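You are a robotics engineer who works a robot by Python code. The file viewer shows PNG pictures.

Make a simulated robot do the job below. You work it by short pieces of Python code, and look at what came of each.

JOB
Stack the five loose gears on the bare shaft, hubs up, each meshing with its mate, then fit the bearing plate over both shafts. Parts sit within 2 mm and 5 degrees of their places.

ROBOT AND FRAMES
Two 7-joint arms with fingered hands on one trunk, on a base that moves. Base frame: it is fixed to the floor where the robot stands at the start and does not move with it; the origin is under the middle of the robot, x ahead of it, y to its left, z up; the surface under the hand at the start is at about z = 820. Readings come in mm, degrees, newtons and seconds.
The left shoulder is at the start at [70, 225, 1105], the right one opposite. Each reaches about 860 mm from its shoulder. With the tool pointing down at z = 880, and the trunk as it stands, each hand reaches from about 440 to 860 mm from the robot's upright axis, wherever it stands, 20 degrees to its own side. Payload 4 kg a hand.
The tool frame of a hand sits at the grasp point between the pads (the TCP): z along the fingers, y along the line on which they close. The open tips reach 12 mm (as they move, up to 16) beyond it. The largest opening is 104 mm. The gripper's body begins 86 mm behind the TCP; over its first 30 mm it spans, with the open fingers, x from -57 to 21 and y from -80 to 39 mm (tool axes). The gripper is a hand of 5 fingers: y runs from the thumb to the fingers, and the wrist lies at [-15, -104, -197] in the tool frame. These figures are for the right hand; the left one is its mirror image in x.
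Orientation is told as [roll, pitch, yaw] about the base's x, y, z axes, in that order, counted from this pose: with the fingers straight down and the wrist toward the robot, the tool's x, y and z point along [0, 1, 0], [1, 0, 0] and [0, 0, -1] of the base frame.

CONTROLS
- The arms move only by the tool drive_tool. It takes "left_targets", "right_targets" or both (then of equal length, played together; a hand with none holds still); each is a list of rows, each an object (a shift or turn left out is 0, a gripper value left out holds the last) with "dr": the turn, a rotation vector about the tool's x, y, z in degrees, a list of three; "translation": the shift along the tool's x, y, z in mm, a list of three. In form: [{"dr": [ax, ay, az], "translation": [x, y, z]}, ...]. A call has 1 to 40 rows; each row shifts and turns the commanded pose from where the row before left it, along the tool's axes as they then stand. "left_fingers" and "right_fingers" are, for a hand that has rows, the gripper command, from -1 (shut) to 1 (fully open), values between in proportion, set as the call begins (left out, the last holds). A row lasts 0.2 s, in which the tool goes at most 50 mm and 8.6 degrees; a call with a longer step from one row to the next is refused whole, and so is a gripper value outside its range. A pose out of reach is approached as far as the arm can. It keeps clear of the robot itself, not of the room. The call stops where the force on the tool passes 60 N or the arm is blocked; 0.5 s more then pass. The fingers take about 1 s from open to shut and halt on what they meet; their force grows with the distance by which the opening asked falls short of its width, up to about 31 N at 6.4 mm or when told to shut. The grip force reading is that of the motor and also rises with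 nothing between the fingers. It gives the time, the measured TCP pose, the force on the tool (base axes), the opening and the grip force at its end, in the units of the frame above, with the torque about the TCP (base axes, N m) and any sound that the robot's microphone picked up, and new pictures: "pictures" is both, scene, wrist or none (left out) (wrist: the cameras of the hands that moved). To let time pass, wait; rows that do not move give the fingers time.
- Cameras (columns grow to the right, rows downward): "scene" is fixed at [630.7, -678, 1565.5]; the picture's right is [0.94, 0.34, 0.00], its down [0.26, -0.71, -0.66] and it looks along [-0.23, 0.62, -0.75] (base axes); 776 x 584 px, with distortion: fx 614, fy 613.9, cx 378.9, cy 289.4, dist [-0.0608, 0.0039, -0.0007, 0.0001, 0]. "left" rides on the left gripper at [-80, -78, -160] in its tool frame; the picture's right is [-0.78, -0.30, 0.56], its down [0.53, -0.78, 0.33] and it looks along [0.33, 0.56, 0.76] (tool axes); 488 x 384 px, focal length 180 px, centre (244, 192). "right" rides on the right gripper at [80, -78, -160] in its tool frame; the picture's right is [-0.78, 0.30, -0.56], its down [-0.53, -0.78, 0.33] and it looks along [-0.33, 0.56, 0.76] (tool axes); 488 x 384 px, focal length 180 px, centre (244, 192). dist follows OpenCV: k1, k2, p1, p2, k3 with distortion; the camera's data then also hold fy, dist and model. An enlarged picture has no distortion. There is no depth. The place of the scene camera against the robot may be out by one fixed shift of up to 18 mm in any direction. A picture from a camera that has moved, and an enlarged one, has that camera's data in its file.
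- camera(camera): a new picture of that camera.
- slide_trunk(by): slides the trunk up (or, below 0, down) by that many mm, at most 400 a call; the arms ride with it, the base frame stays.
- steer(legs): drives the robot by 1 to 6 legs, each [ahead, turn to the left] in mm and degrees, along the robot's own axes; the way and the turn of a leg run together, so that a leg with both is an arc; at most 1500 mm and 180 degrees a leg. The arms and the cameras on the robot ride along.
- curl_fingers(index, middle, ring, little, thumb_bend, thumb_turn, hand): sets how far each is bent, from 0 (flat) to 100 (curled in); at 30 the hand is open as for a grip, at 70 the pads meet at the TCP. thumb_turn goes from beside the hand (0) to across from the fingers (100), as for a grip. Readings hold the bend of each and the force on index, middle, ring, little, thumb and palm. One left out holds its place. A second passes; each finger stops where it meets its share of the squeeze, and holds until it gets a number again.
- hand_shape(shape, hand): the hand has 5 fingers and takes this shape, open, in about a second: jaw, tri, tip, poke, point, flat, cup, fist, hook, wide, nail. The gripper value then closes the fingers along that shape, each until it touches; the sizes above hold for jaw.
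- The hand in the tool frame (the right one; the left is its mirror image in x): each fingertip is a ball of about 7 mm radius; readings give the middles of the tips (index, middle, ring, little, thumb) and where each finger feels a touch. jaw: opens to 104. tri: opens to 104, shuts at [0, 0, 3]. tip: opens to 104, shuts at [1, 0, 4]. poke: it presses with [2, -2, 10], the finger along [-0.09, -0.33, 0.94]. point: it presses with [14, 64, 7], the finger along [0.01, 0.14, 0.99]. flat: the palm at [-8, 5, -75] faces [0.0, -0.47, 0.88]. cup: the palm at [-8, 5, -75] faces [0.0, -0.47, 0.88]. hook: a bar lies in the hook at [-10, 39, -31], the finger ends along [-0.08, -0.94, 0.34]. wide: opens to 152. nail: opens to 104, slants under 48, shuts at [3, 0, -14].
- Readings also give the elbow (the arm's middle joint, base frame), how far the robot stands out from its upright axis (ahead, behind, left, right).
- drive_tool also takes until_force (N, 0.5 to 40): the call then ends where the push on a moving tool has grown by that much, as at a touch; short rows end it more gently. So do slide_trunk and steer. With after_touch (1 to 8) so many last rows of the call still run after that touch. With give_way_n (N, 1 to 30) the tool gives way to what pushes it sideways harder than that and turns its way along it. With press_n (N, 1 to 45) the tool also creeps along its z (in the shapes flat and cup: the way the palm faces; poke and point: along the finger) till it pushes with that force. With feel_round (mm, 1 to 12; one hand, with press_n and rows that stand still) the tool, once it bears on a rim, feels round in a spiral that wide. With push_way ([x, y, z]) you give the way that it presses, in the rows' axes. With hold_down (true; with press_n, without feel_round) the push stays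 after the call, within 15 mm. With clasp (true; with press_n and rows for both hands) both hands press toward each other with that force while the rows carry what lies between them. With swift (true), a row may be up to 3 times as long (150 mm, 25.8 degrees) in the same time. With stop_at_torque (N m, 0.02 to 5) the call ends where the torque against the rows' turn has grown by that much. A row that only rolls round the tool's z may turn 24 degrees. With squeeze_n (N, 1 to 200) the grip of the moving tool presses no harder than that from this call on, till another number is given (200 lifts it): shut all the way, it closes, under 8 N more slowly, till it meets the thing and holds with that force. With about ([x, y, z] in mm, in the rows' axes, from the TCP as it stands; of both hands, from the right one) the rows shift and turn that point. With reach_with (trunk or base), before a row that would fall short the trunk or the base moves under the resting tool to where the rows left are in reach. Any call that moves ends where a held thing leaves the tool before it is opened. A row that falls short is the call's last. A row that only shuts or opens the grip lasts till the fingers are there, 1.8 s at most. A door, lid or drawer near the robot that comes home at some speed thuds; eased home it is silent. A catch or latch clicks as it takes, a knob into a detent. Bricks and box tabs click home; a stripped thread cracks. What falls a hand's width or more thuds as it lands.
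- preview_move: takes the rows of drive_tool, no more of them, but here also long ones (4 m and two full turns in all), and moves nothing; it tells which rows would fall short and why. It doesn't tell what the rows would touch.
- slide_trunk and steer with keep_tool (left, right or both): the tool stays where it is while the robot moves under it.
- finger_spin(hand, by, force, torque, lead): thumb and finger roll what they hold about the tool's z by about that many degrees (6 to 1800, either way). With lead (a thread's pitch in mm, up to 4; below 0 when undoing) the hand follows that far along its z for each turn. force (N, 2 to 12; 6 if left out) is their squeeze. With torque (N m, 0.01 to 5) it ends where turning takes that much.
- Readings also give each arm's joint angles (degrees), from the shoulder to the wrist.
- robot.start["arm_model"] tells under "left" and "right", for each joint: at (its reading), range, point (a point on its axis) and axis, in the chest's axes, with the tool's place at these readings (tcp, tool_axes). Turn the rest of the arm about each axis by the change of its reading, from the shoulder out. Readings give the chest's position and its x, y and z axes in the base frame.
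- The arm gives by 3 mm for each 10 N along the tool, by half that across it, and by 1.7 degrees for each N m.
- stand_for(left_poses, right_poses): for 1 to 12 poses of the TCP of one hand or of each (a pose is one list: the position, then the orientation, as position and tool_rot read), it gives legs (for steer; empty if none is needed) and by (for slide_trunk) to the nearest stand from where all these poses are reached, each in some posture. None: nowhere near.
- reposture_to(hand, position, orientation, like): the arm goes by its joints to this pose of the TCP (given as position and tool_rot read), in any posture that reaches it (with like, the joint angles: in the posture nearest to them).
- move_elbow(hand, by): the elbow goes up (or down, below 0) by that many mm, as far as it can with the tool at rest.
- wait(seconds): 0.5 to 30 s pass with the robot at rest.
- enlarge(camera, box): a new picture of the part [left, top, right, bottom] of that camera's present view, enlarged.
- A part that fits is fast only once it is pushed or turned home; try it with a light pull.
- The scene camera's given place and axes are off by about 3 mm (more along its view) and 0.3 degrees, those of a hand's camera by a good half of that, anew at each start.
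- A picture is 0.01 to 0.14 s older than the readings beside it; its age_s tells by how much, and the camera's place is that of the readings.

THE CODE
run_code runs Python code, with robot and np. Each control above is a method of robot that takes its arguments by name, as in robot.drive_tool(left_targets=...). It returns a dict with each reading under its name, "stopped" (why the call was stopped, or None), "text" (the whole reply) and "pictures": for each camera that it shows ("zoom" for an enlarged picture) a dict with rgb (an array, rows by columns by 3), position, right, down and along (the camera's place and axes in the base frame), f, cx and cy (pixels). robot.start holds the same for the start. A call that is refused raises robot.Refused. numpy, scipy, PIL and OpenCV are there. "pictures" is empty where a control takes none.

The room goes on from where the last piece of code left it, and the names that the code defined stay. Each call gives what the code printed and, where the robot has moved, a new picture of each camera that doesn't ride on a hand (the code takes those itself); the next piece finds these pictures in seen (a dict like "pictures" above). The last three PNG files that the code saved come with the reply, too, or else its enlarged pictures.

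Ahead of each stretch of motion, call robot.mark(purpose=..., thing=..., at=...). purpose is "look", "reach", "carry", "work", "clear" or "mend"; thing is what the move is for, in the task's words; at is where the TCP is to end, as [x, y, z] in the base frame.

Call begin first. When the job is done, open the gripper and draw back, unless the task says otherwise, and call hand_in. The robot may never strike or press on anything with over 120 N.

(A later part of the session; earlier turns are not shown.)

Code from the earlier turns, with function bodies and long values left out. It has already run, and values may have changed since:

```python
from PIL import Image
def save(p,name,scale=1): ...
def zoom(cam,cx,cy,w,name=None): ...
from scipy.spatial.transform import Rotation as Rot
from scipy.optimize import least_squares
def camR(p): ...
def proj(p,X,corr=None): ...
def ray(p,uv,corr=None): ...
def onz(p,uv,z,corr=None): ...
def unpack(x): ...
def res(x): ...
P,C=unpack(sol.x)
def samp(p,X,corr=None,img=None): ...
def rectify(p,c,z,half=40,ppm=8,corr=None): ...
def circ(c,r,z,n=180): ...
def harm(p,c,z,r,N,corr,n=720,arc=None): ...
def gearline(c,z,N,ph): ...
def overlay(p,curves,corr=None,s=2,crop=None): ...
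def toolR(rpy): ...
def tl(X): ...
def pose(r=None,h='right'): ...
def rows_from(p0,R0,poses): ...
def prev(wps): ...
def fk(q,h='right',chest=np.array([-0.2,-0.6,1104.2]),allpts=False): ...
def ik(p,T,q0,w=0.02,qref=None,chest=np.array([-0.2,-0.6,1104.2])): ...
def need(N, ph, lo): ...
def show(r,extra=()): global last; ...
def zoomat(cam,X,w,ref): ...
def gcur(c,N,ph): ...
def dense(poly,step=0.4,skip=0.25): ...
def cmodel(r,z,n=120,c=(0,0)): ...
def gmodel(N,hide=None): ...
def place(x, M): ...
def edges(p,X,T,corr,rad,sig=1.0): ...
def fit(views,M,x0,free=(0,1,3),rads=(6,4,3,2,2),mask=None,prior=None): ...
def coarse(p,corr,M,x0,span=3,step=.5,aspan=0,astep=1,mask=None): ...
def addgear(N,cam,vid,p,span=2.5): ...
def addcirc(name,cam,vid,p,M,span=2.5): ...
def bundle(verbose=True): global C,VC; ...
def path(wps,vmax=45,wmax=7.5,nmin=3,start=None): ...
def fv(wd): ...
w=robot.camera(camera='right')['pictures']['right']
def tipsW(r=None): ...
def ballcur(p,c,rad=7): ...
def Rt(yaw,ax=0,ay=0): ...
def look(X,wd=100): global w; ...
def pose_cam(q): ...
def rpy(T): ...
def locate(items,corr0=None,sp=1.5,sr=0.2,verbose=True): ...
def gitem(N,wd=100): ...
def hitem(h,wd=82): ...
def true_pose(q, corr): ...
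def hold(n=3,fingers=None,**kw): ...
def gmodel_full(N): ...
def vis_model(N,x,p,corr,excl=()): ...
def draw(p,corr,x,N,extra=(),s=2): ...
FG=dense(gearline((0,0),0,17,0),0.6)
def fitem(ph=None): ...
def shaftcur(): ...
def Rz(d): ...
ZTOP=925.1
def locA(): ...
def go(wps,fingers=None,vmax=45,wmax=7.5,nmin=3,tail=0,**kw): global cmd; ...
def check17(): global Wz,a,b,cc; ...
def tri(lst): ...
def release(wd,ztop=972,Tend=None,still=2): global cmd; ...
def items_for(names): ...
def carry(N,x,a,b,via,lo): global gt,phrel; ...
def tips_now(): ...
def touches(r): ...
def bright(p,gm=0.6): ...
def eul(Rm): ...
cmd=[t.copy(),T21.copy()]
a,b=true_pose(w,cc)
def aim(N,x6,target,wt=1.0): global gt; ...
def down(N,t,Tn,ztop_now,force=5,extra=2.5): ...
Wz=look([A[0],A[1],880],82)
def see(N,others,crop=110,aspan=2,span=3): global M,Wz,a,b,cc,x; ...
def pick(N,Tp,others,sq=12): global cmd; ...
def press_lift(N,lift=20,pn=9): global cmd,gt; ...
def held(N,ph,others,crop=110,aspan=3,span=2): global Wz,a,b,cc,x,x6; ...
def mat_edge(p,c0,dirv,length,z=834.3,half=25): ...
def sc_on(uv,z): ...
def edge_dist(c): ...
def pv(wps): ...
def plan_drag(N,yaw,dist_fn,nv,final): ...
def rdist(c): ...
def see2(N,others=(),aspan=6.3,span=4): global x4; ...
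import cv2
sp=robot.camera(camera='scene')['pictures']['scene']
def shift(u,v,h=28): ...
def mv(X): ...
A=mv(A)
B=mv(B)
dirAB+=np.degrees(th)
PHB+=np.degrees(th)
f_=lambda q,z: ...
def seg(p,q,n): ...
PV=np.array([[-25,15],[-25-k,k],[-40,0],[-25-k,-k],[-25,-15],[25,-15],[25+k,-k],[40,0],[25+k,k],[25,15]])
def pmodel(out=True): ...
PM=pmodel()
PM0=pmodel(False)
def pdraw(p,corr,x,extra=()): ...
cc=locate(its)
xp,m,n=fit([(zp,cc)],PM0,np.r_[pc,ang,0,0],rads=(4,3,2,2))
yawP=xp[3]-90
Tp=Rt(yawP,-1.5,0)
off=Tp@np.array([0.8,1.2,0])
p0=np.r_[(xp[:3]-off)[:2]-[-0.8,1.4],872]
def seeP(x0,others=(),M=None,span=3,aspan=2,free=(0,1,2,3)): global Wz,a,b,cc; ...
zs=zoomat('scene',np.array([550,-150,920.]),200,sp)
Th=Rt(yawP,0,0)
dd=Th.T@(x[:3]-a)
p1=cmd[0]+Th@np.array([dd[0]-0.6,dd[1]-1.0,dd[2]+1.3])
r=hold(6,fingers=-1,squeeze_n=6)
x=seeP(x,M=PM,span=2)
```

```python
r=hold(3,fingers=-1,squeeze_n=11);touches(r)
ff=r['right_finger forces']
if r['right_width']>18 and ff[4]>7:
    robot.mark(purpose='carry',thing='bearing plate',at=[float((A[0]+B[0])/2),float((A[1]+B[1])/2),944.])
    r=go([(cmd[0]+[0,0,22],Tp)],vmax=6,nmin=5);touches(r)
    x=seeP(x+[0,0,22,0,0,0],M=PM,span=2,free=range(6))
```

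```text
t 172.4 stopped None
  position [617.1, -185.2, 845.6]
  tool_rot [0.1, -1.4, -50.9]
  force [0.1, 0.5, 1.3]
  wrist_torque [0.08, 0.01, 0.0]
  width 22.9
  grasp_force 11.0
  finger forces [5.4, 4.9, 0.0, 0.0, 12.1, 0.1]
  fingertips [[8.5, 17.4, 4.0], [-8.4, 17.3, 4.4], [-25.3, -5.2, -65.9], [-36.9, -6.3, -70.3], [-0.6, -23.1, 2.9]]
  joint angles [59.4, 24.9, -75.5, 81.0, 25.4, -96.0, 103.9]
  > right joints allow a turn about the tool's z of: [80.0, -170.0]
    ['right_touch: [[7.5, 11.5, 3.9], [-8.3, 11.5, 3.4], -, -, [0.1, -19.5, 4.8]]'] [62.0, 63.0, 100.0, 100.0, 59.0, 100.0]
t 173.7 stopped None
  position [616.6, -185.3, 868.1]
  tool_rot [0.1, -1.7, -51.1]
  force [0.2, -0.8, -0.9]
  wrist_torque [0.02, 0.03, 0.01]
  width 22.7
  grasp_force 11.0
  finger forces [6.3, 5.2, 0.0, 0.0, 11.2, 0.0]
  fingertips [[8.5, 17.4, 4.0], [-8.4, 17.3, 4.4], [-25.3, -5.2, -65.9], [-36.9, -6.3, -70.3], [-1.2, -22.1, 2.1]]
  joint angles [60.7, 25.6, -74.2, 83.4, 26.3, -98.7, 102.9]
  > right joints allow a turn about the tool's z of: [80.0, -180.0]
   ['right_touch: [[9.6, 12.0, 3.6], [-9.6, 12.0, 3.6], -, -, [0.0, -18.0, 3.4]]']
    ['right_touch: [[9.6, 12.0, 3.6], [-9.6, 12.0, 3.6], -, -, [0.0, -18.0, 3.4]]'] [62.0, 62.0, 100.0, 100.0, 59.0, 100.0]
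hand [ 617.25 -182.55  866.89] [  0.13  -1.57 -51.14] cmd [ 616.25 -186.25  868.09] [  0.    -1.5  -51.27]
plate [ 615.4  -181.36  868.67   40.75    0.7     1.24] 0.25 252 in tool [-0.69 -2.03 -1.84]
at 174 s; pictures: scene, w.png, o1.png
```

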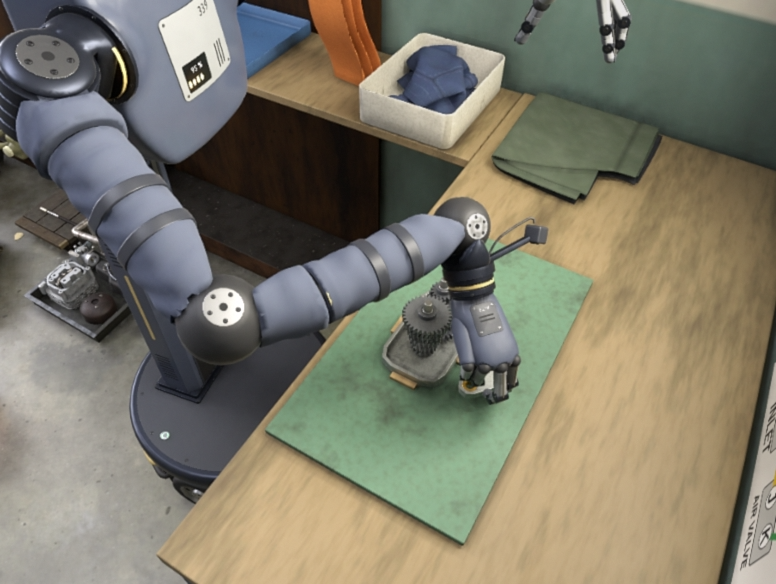

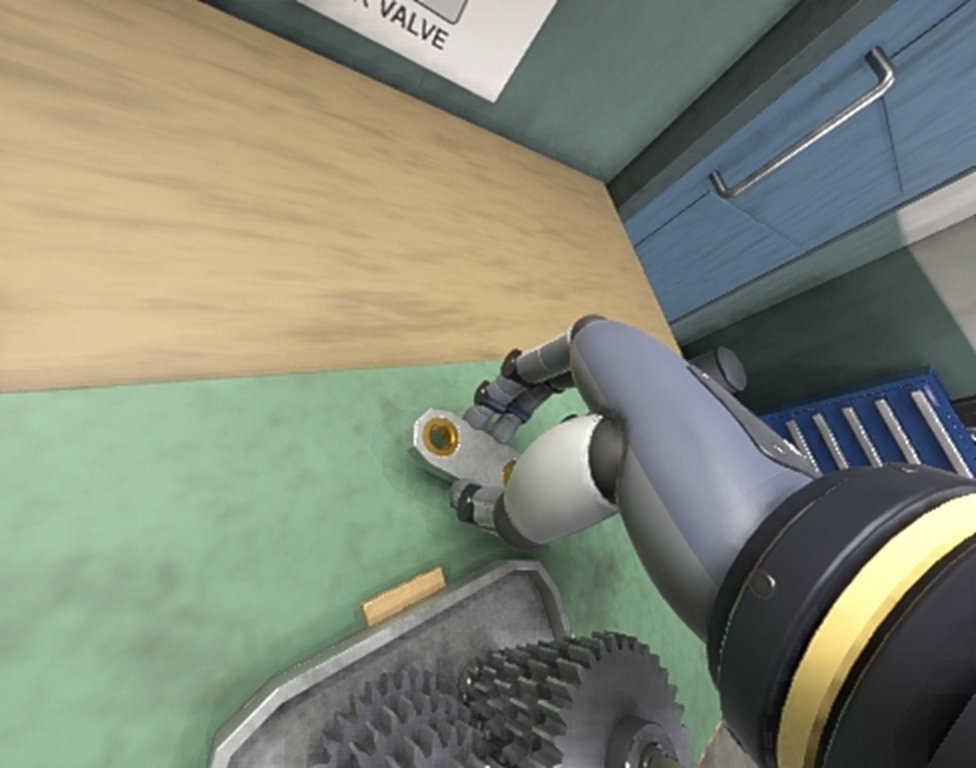

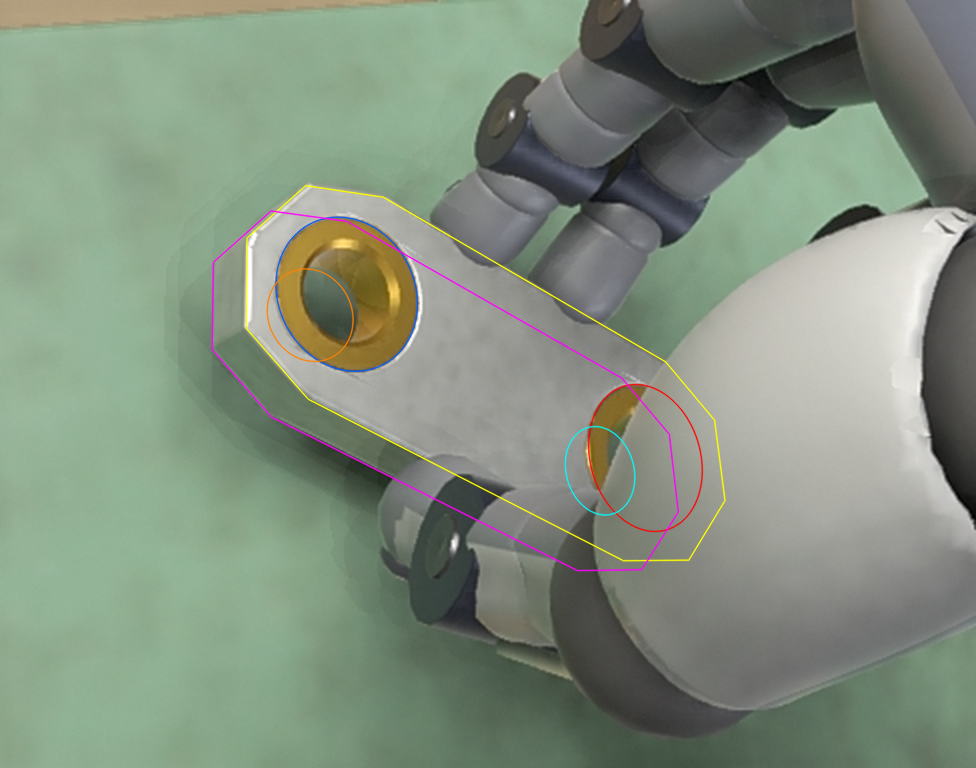

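```python
gp=b.T@(x[:3]-a);xP=x.copy()
Mid=(A+B)/2
D=Rz(dirAB-x[3]);Tn=D@cmd[1]
e_dest=np.array([-1.0,1.5,-1.0])
t=np.r_[Mid[:2],968.]-D@b@gp-e_dest
print(t,rpy(Tn))
robot.mark(purpose='carry',thing='bearing plate',at=[float(t[0]),float(t[1]),float(t[2]-23)])
r=go([(np.r_[cmd[0][:2]+[-3,2],950],Rt(-46,-1.5,0)),([570,-152,979],Rt(-27,-1.5,0)),(t,Tn)],vmax=22,wmax=6);touches(r)
x=seeP(np.r_[Mid[:2],968.,dirAB,0,0],M=PM,span=3,free=range(6))
zs=zoomat('scene',np.r_[Mid[:2],945.],130,sp);save(zs,'o3.png',1.5)
```

```text
[ 520.88 -121.7   967.22] [  0.    -1.5  -12.28]
t 177.1 stopped None
  position [519.5, -120.8, 965.7]
  tool_rot [0.1, -1.8, -12.2]
  force [0.0, -0.1, -0.3]
  wrist_torque [0.02, 0.0, -0.01]
  width 22.7
  grasp_force 11.2
  finger forces [6.2, 5.1, 0.0, 0.1, 11.3, 0.0]
  fingertips [[8.6, 16.4, 3.7], [-8.4, 17.3, 4.4], [-25.3, -5.2, -65.9], [-36.9, -6.3, -70.3], [-1.2, -22.1, 2.1]]
  joint angles [65.6, 36.8, -74.2, 118.5, 33.9, -97.2, 83.9]
  > right joints allow a turn about the tool's z of: [90.0, -240.0]
   ['right_touch: [[9.4, 11.4, 4.1], [-9.4, 12.9, 4.3], -, -, [0.0, -17.2, 3.2]]']
    ['right_touch: [[9.4, 11.4, 4.1], [-9.4, 12.9, 4.3], -, -, [0.0, -17.2, 3.2]]'] [62.0, 62.0, 100.0, 100.0, 59.0, 100.0]
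hand [ 519.1  -119.81  966.64] [  0.11  -1.81 -12.19] cmd [ 520.88 -121.7   967.22] [  0.    -1.5  -12.28]
plate [ 516.75 -119.73  968.89   80.06    0.38   -0.17] 0.24 241 in tool [-0.41 -2.24 -2.33]
at 177 s; pictures: scene, w.png, o1.png, o3.png
```

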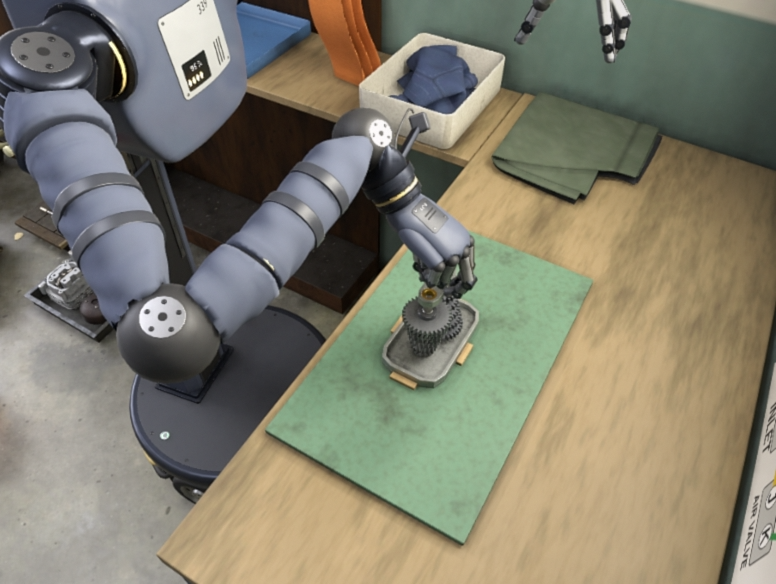

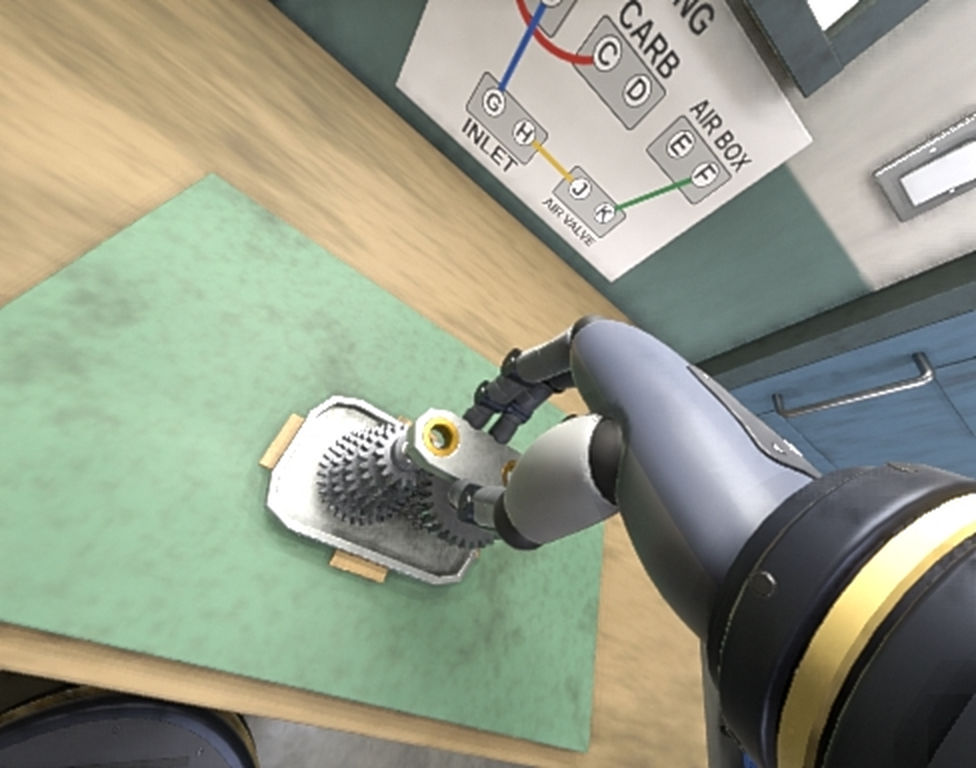

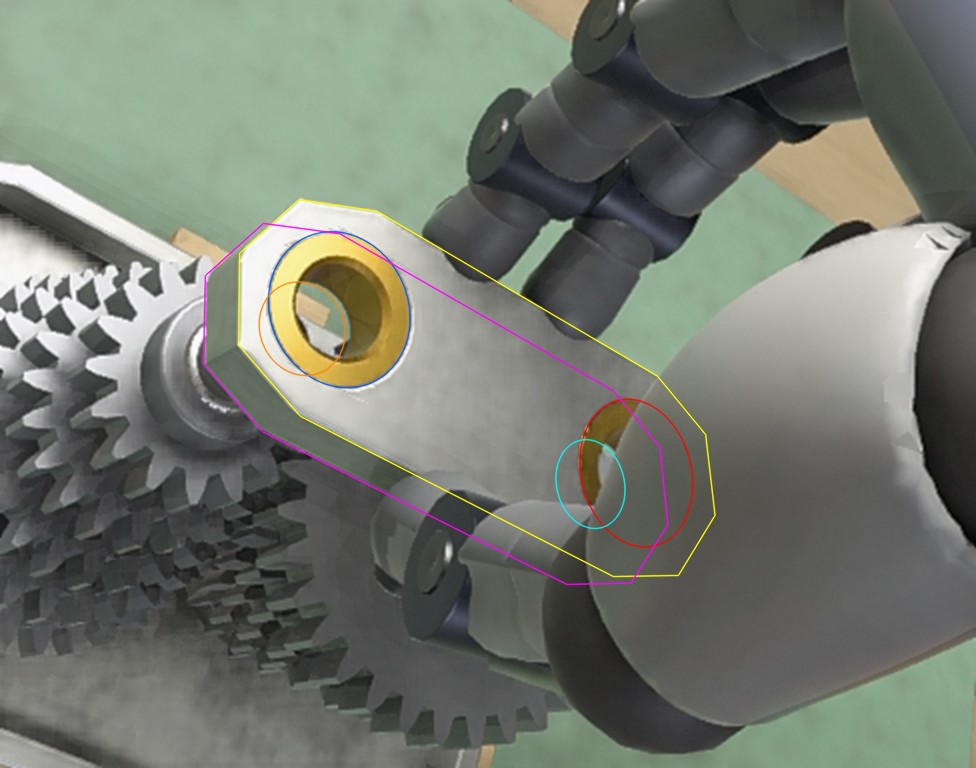

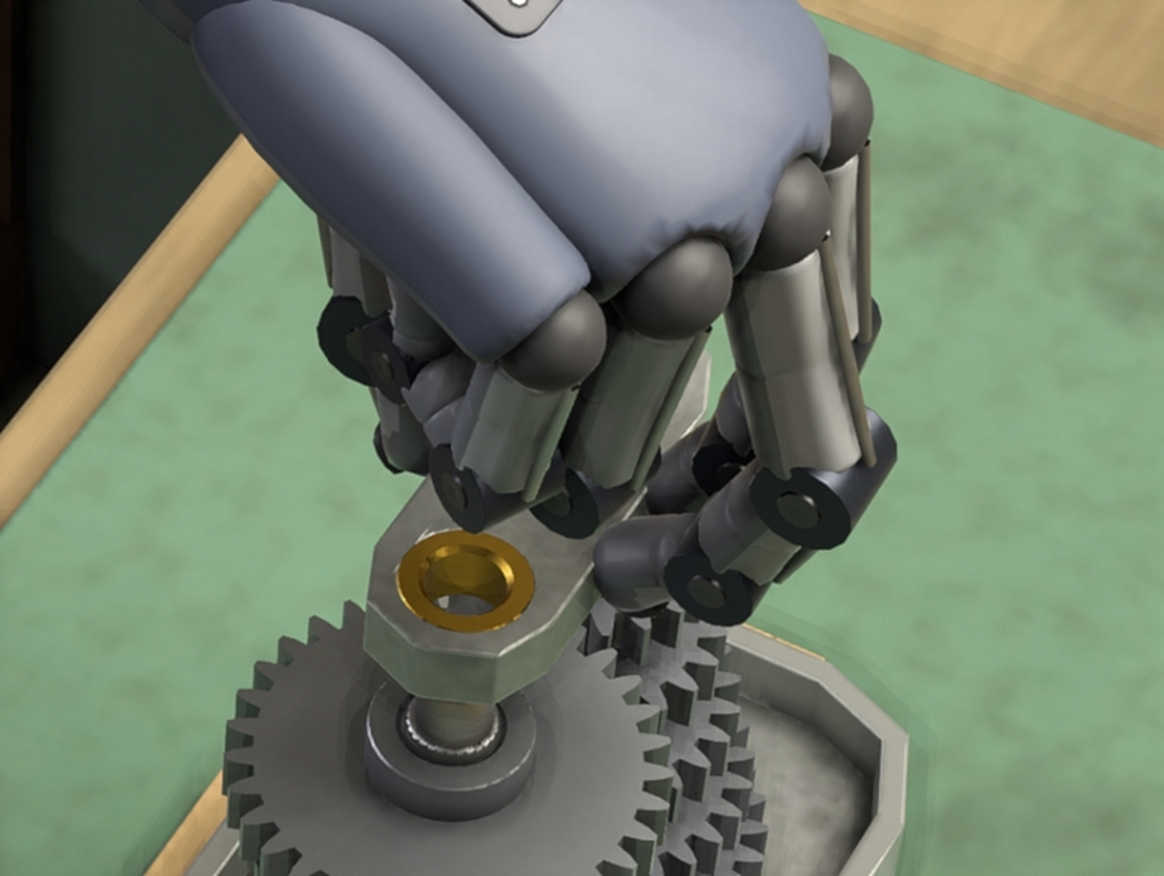

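```python
from matplotlib.path import Path as MPath
```

```text
Traceback (most recent call last):
  File "code116", line 1, in <module>
    from matplotlib.path import Path as MPath
ModuleNotFoundError: No module named 'matplotlib'
at 177 s; pictures: none, as the robot has not moved
```

```python
print([np.shape(v) for v in FG], FG[0][:,2].min(),FG[0][:,2].max(), np.unique(np.round(np.linalg.norm(FG[0][:,:2],axis=1)))); print(C)
```

```text
[(204, 3), (204, 3)] 0.0 0.0 [14. 15. 16. 18. 19.]
{'s': array([  4.99, -15.54,  -6.08,  -0.24,  -0.  ,   0.3 ]), 'l': array([ 0.67, -0.43,  1.06,  0.08,  0.32, -0.02]), 'r': array([ 0.13, -0.84, -0.45, -0.13,  0.03,  0.15])}
at 177 s; pictures: none, as the robot has not moved
```

```python
def keep(M,x,p,corr,inc,exc=(),s=2):
    uv=proj(p,place(x,M)[0],corr)*s
    ins=lambda poly:np.array([cv2.pointPolygonTest(np.array(poly,np.float32),(float(u_),float(v_)),False)>0 for u_,v_ in uv])
    k=np.zeros(len(uv),bool)
    for poly in inc:k|=ins(poly)
    for poly in exc:k&=~ins(poly)
    return M[0][k],M[1][k]
def cat(*Ms): return np.vstack([m[0] for m in Ms]),np.vstack([m[1] for m in Ms])
Wb=bright(Wz,.6);Sb=bright(zs,.7)
cw=C['r'].copy()
# wrist: B's top gear and gear 33
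xB=np.r_[B[:2],ZTOP,PHB,0,0]
MB=keep(FG,xB,Wb,cw,[[(0,200),(198,200),(198,380),(270,450),(270,600),(0,600)]])
xb,m,n=fit([(Wb,cw)],MB,coarse(Wb,cw,MB,xB,span=2.5),free=(0,1,3),rads=(3,2,2));print('B',xb-xB,m,n)
xA=np.r_[A[:2],933.0,80.2,0,0]
MA=keep(vis_model(33,xA,Wb,cw),xA,Wb,cw,[[(250,520),(365,520),(390,660),(540,700),(560,768),(250,768)]])
xa,m,n=fit([(Wb,cw)],MA,coarse(Wb,cw,MA,xA,span=2.5,aspan=1),free=(0,1,3),rads=(3,2,2));print('A',xa-xA,m,n)
# scene: gear 33
cs=C['s'].copy()
MS=keep(vis_model(33,xA,Sb,cs),xA,Sb,cs,[[(200,600),(350,600),(355,690),(400,720),(520,720),(600,640),(700,640),(700,876),(200,876)]],s=1.5)
xs,m,n=fit([(Sb,cs)],MS,coarse(Sb,cs,MS,xA,span=3,aspan=1),free=(0,1,3),rads=(3,2,2));print('A scene',xs-xA,m,n)
save(overlay(Wb,[gearline(xb,ZTOP,17,xb[3]),gearline(xa,925,33,xa[3]),circ(xb,13,933.1)],cw),'o1.png')
save(draw(Sb,cs,xs,33,[circ(xs,7,933.7),circ(xs,6,940)],s=1.5),'o3.png')
```

```text
B [-0.   -0.    0.   -0.04  0.    0.  ] 0.2383591954986674 114
A [-0.31 -0.    0.    0.31  0.    0.  ] 0.12088599467079728 121
A scene [-1.23 -0.1   0.    0.16  0.    0.  ] 0.23891964430981055 288
at 177 s; pictures: o1.png, o3.png
```

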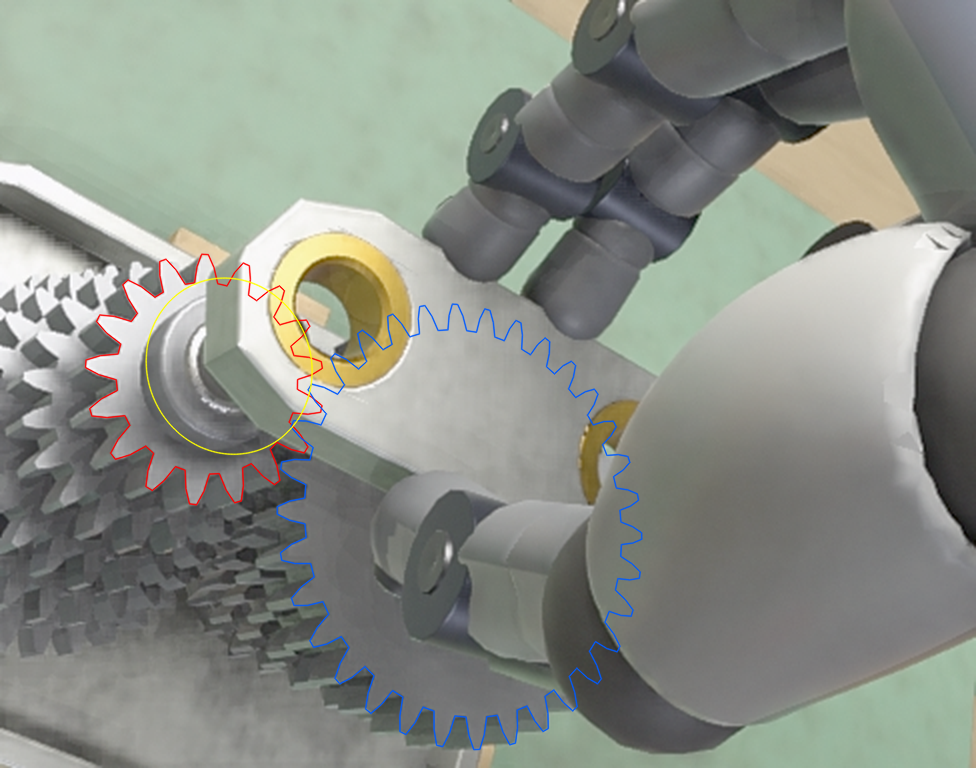

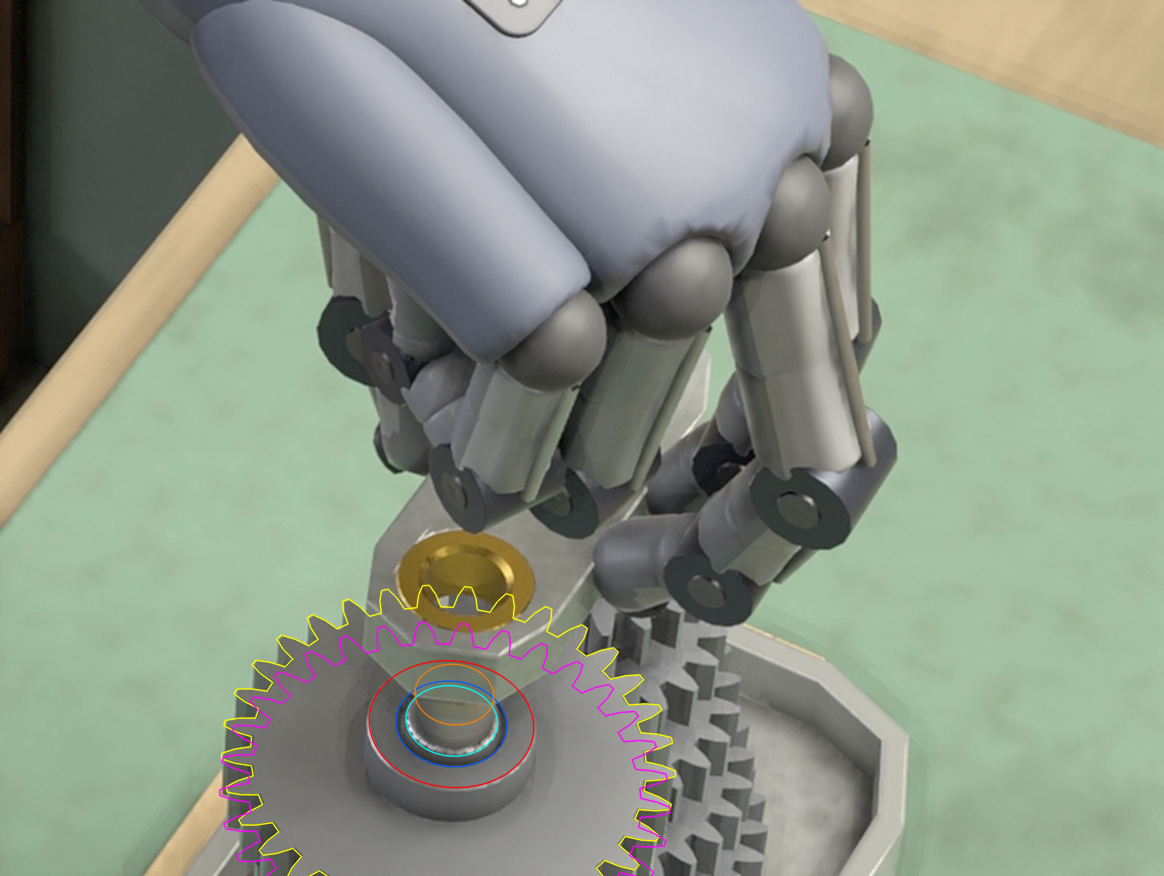

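```python
for d0 in ([.5,.5],[-.5,.4],[.3,-.5]):
    xb,m,n=fit([(Wb,cw)],MB,xB+[*d0,0,0,0,0],free=(0,1,3),rads=(4,3,2,2));print(np.round(xb-xB,3),m)
cs2=cs.copy();cs2[:3]+=camR(Sb)@(xa[:3]-xs[:3])
botW=cat(*[seg(np.r_[PV[i],-10.6],np.r_[PV[(i+1)%10],-10.6],int(np.linalg.norm(PV[i]-PV[(i+1)%10])*1.2)) for i in range(10)])
x0=x.copy()
MW=cat(keep(PM,x0,Wb,cw,[[(150,150),(420,190),(430,255),(520,310),(540,345),(620,345),(650,380),(600,500),(440,470),(390,465),(150,400)]],[[(420,200),(620,300),(610,345),(420,260)]]),
       keep(botW,x0,Wb,cw,[[(190,260),(225,260),(225,365),(370,465),(370,500),(190,420)]]))
MSp=cat(keep(PM,x0,Sb,cs2,[[(340,480),(425,480),(440,535),(590,550),(590,720),(340,720)],[(690,340),(730,340),(730,420),(690,430)]],s=1.5),
        keep(botW,x0,Sb,cs2,[[(355,640),(410,680),(500,690),(560,650),(570,670),(500,720),(400,715),(355,670)]],s=1.5))
def fit2(vs,x0,free=range(6),rads=(4,3,2,2,2)):
    x=np.array(x0,float);free=list(free)
    for rad in rads:
        E=[]
        for p,corr,M in vs:
            X,T_=place(x,M);e_,n_,ok,gm=edges(p,X,T_,corr,rad);E.append((e_,n_,ok,np.minimum(gm/25,1)))
        def f(y):
            xx=x.copy();xx[free]=x[free]+y
            return np.concatenate([(((proj(p,place(xx,M)[0],corr)-e_)*n_).sum(1)*wt)[ok] for (p,corr,M),(e_,n_,ok,wt) in zip(vs,E)])
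        s=least_squares(f,np.zeros(len(free)),loss='cauchy',f_scale=max(.5,rad/4),x_scale=1.0,diff_step=None);x[free]+=s.x
    return x,np.median(abs(s.fun)),len(s.fun)
xw,m,n=fit2([(Wb,cw,MW)],x0);print('wrist',xw,m,n)
xj,m,n=fit2([(Wb,cw,MW),(Sb,cs2,MSp)],xw);print('both',xj,m,n)
Rm=Rot.from_euler('zxy',xj[3:6],degrees=True).as_matrix()
for s_,S in ((-25,A),(25,B)): print('hole bottom - shaft top',xj[:3]+Rm@[s_,0,-10.8]-S)
save(pdraw(Wb,cw,xj),'o1.png');save(pdraw(Sb,cs2,xj)[550:1100,350:1050],'o3.png',1.5) if False else None
Image.fromarray(pdraw(Sb,cs2,xj)[420:1100,350:1050]).save('o3.png')
```

```text
[-0.   -0.    0.   -0.04  0.    0.  ] 0.2387337168151461
[-0.01 -0.    0.   -0.04  0.    0.  ] 0.2361461931283153
[-0.01 -0.01  0.   -0.05  0.    0.  ] 0.23788634792129829
wrist [ 516.63 -119.63  969.12   80.09    0.4    -0.3 ] 0.2487403560891071 233
both [ 516.65 -119.52  969.39   80.31    0.3     0.1 ] 0.2585629759988983 288
hole bottom - shaft top [-0.82  0.94 10.19]
hole bottom - shaft top [-1.31  1.01 10.41]
at 177 s; pictures: o1.png, o3.png
```

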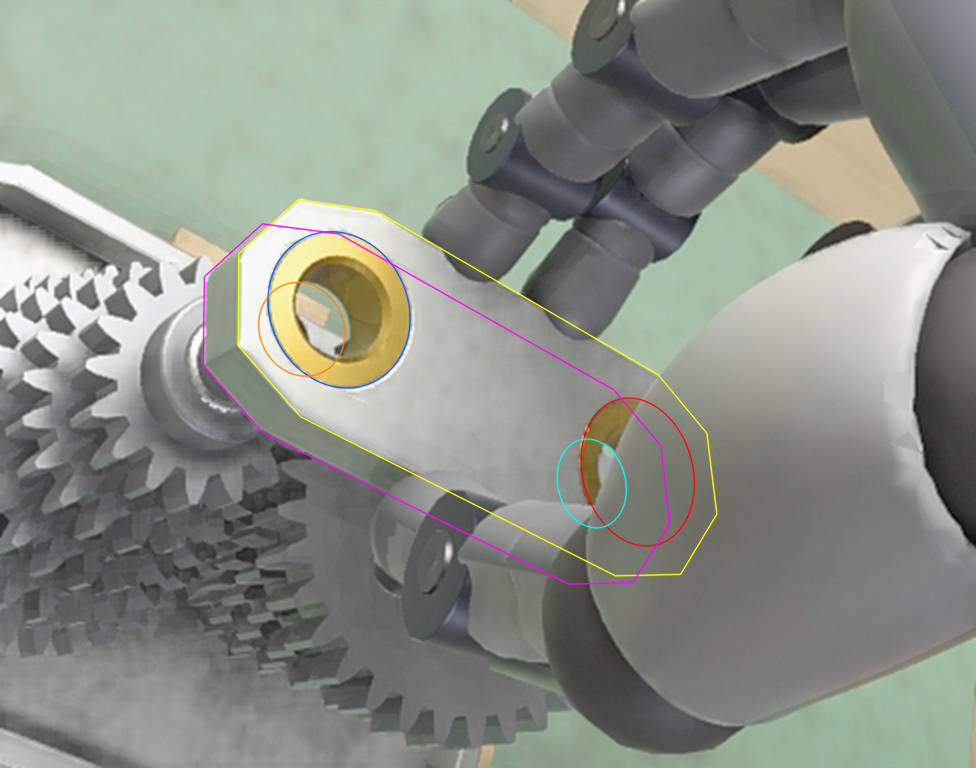

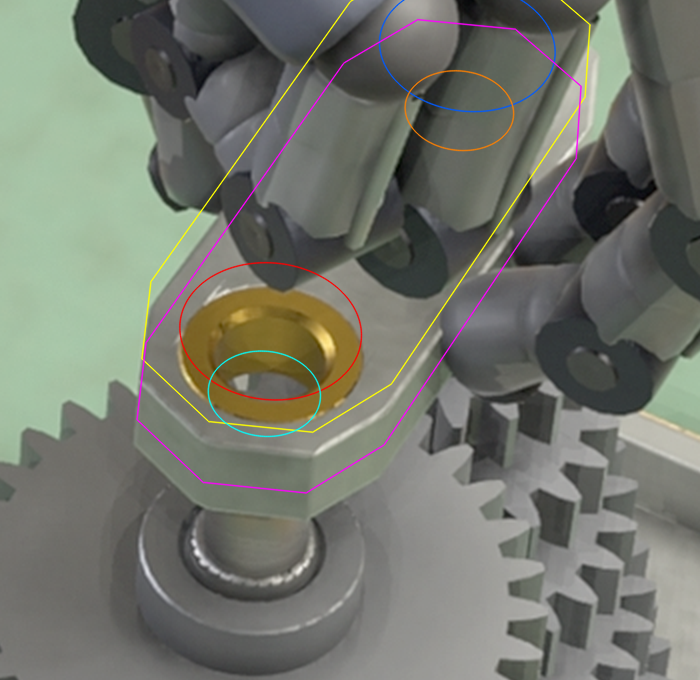

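```python
dr_=xw[:3]-np.array(Wb['position']);dr_/=np.linalg.norm(dr_)
x0=xw.copy();x0[:3]+=2.8*dr_
MSp=cat(keep(PM,x0,Sb,cs2,[[(340,480),(425,480),(440,535),(590,550),(590,720),(340,720)],[(690,340),(730,340),(730,420),(690,430)]],s=1.5),
        keep(botW,x0,Sb,cs2,[[(355,640),(410,680),(500,690),(560,650),(570,670),(500,720),(400,715),(355,670)]],s=1.5))
xj,m,n=fit2([(Wb,cw,MW),(Sb,cs2,MSp)],x0,rads=(5,4,3,2,2,2));print('both',xj,m,n,'in tool',b.T@(xj[:3]-a))
Rm=Rot.from_euler('zxy',xj[3:6],degrees=True).as_matrix()
for s_,S in ((-25,A),(25,B)): print('hole bottom - shaft top',xj[:3]+Rm@[s_,0,-10.8]-S)
save(pdraw(Wb,cw,xj),'o1.png')
Image.fromarray(pdraw(Sb,cs2,xj)[420:1100,350:1050]).save('o3.png')
```

```text
both [ 517.47 -120.64  966.81   80.07    0.18   -0.08] 0.32385555595687776 404 in tool [-1.15 -1.41 -0.22]
hole bottom - shaft top [-0.07 -0.19  7.64]
hole bottom - shaft top [-0.35 -0.15  7.79]
at 177 s; pictures: o1.png, o3.png
```

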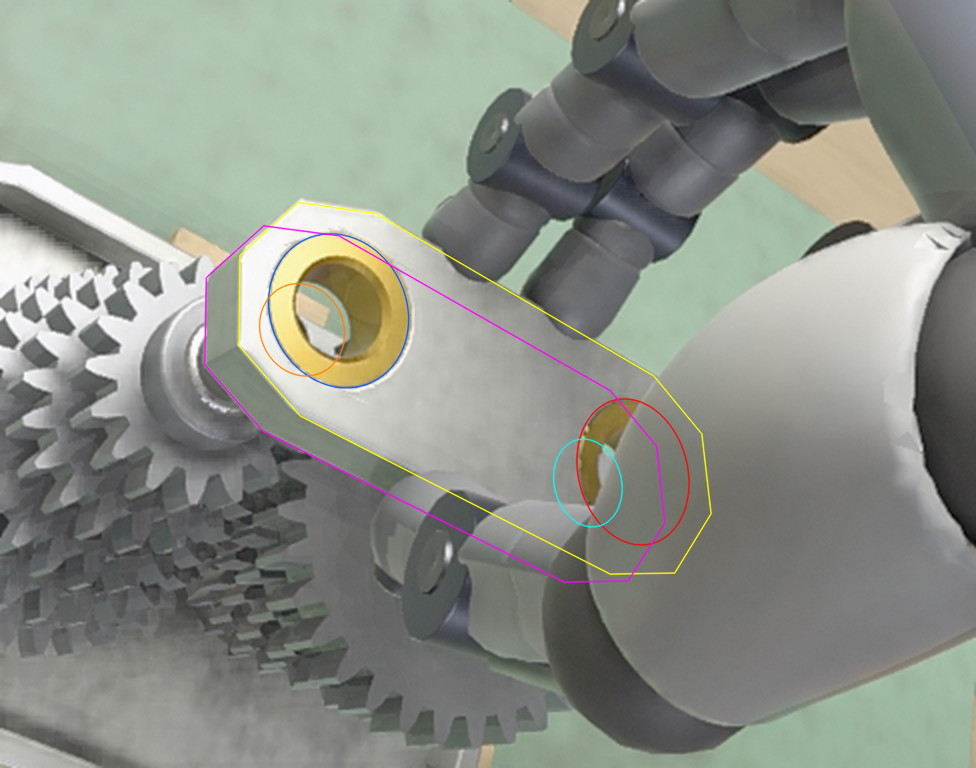

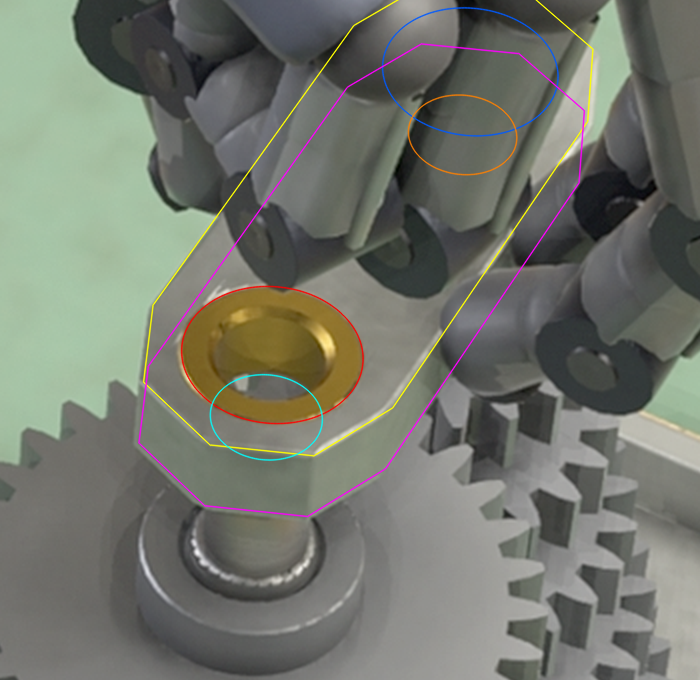

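```python
gp=b.T@(xj[:3]-a)
Tn=Rz(-0.25)@cmd[1];t=cmd[0]+[0.25,0.1,0]
robot.mark(purpose='carry',thing='bearing plate',at=[float(t[0]),float(t[1]),float(t[2]-22)])
r=go([(t+[0,0,-4],Tn),(t+[0,0,-24.5],Tn)],vmax=3,until_force=6);touches(r)
Wz=look(np.r_[Mid[:2],940.],125);save(bright(Wz,.7),'o1.png',2)
zs=zoomat('scene',np.r_[Mid[:2],935.],130,sp);save(bright(zs,.7),'o3.png',1.5)
```

```text
t 179.4 stopped None
  position [519.1, -119.8, 943.7]
  tool_rot [0.1, -1.8, -12.3]
  force [-1.6, -0.8, 3.5]
  wrist_torque [0.01, 0.04, -0.01]
  width 22.2
  grasp_force 11.1
  finger forces [6.0, 4.8, 0.1, 0.1, 11.9, 0.0]
  fingertips [[8.6, 16.4, 3.7], [-8.4, 17.3, 4.4], [-25.3, -5.2, -65.9], [-36.9, -6.3, -70.3], [-1.2, -22.1, 2.1]]
  joint angles [63.2, 36.8, -75.5, 117.3, 31.1, -94.9, 84.4]
  > right joints allow a turn about the tool's z of: [90.0, -240.0]
   ['right_touch: [[9.6, 11.9, 4.0], [-9.0, 12.1, 4.0], -, -, [0.3, -18.2, 3.2]]']
    ['right_touch: [[9.6, 11.9, 4.0], [-9.0, 12.1, 4.0], -, -, [0.3, -18.2, 3.2]]'] [63.0, 62.0, 100.0, 100.0, 59.0, 100.0]
at 179 s; pictures: scene, o1.png, o3.png
```

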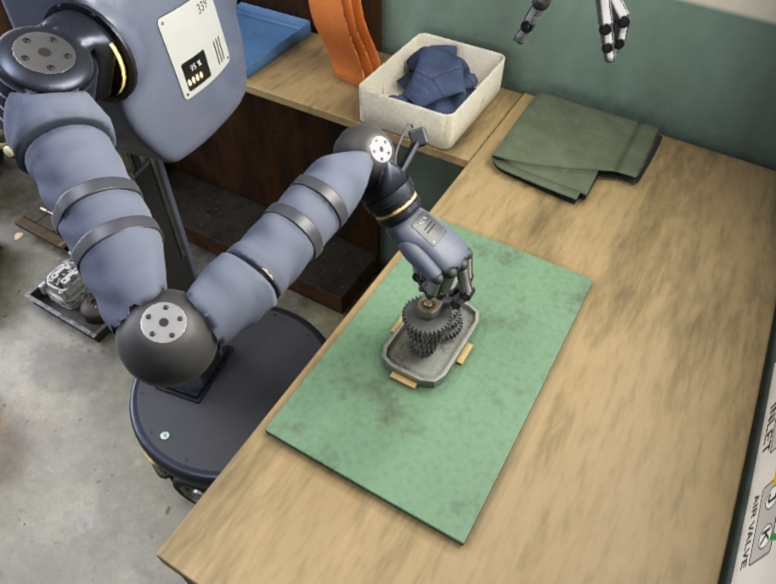

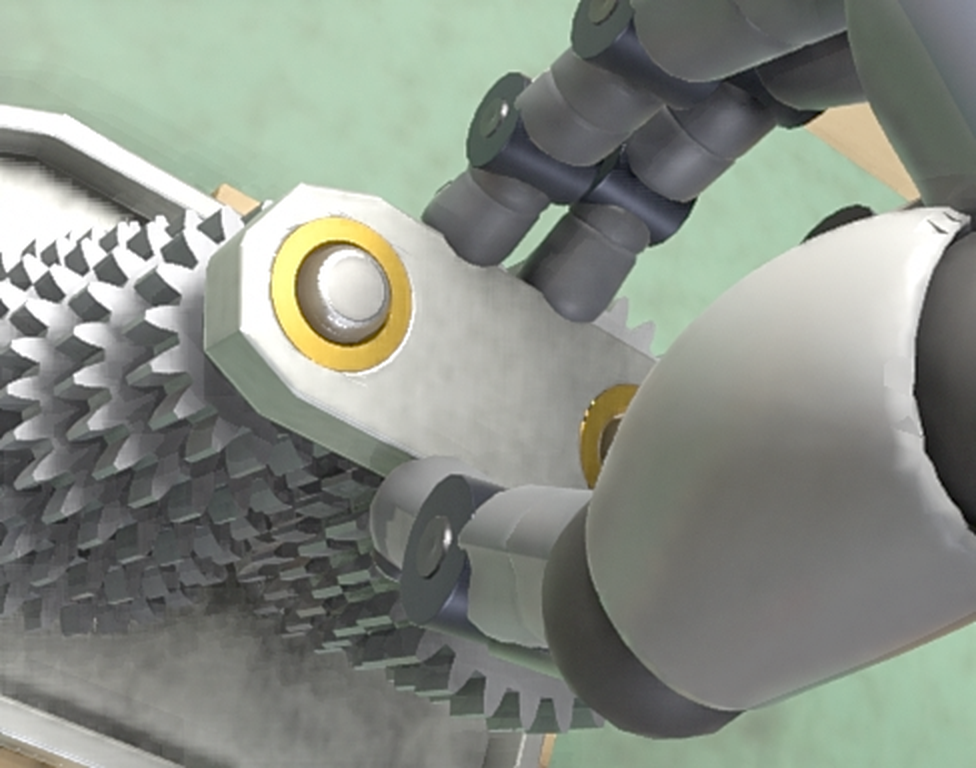

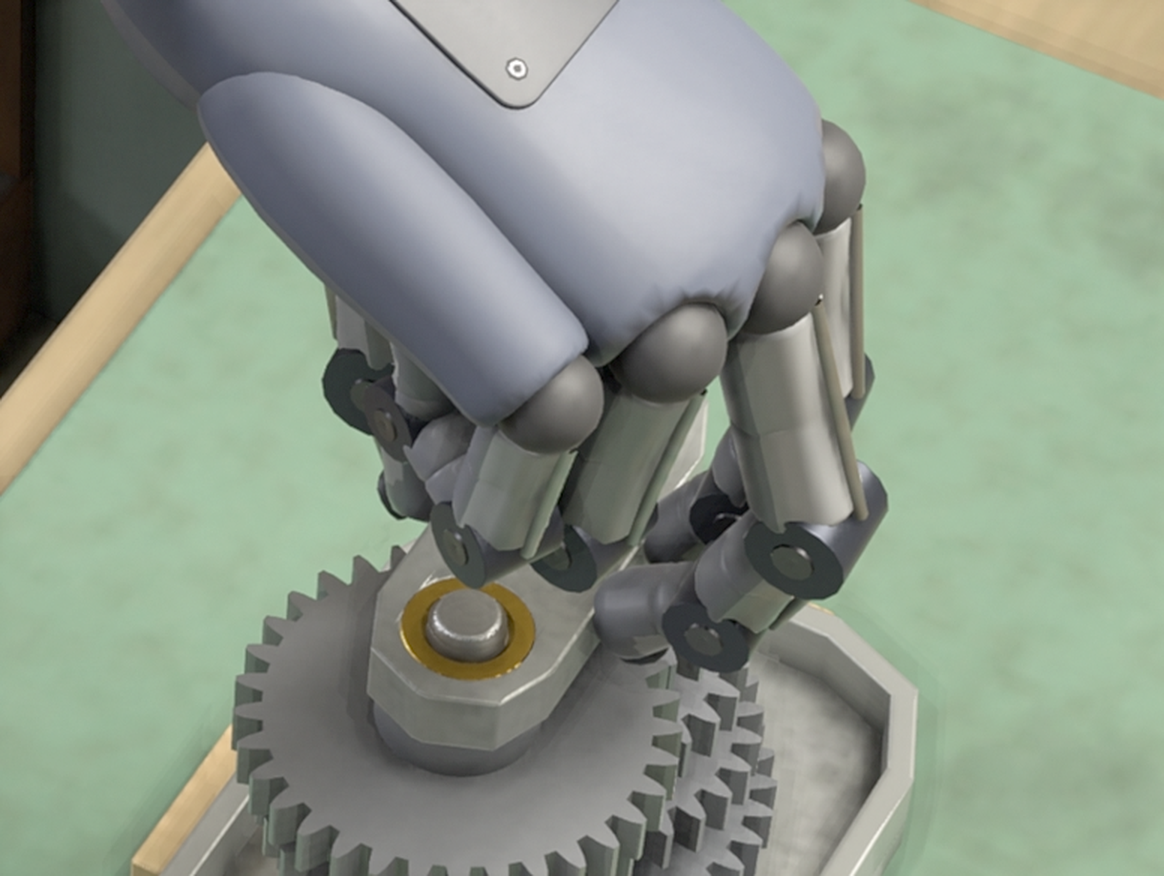

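```python
Sb=bright(zs,.7)
x0=np.r_[Mid[:2],945.,dirAB,0,0]
MS2=cat(keep(PM,x0,Sb,cs2,[[(350,540),(425,540),(440,600),(590,600),(590,770),(350,770)],[(690,390),(730,390),(730,470),(690,480)]],s=1.5),
        keep(botW,x0,Sb,cs2,[[(355,680),(410,725),(500,735),(560,700),(570,720),(500,765),(400,760),(355,710)]],s=1.5))
xq,m,n=fit2([(Sb,cs2,MS2)],x0,free=(0,2),rads=(5,4,3,2,2));print(xq,m,n,'underside',xq[2]-10.7,'shoulder',A[2]-14)
Image.fromarray(pdraw(Sb,cs2,xq,[circ(A,5,A[2]),circ(A,13,933.1)])[480:1160,330:1030]).save('o3.png')
```

```text
[ 517.55 -120.44  944.47   79.75    0.      0.  ] 0.43761109560251954 190 underside 933.7729878697658 shoulder 934.2808092575201
at 179 s; pictures: o3.png
```

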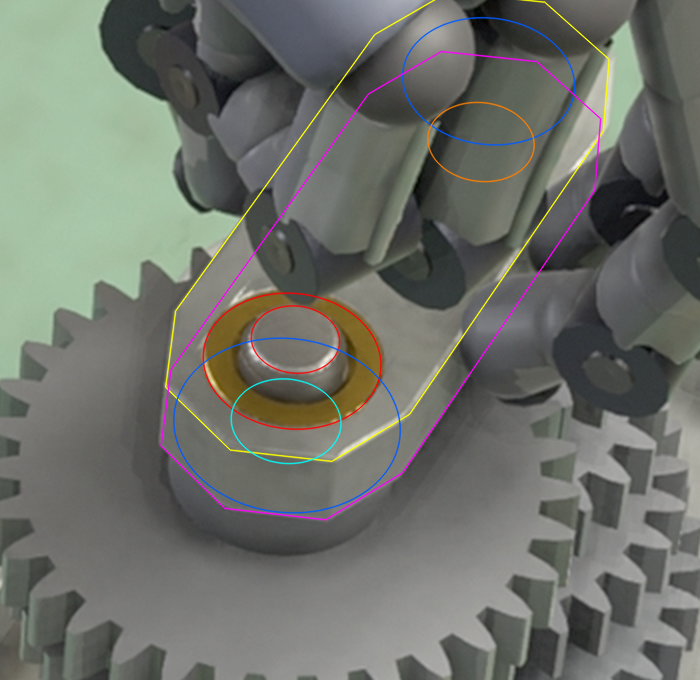

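```python
pe=np.array([470.,-215.,1040.]);Te=Rt(-10,0,0)
robot.mark(purpose='clear',thing='bearing plate',at=[float(v) for v in pe])
rows,poses=path([(cmd[0]+[0,0,40],cmd[1]),(pe,Te)],vmax=28,start=tuple(cmd))
rows=[{'translation':[0,0,0]}]*3+rows
r=robot.drive_tool(right_targets=rows,right_fingers=fv(70));show(r)
cmd=[poses[-1][0].copy(),poses[-1][1].copy()]
Wz=look(np.r_[Mid[:2],900.],110);save(bright(Wz,.7),'o1.png',2)
zs=zoomat('scene',np.r_[Mid[:2],895.],130,sp);save(bright(zs,.7),'o3.png',1.5)
lw=robot.camera(camera='left')['pictures']['left'];print(proj(lw,np.r_[Mid[:2],900.]));save(lw,'l.png',2)
```

```text
t 184.1 stopped None
  position [468.9, -213.4, 1037.8]
  tool_rot [0.3, -0.3, -10.2]
  force [0.2, -0.8, 0.1]
  wrist_torque [0.0, 0.0, 0.03]
  width 69.7
  grasp_force 0.0
  finger forces [0.0, 0.0, 0.0, 0.0, 0.0, 0.0]
  fingertips [[9.0, 42.0, 3.8], [-8.2, 42.5, 4.1], [-24.5, -6.7, -55.7], [-37.1, -8.2, -61.7], [-0.1, -43.2, 2.7]]
  joint angles [67.9, 56.7, -62.3, 133.1, 49.9, -97.4, 75.9]
  > right joints allow a turn about the tool's z of: [90.0, -240.0]
[[490.69 229.08]]
at 184 s; pictures: scene, o1.png, o3.png, l.png
```

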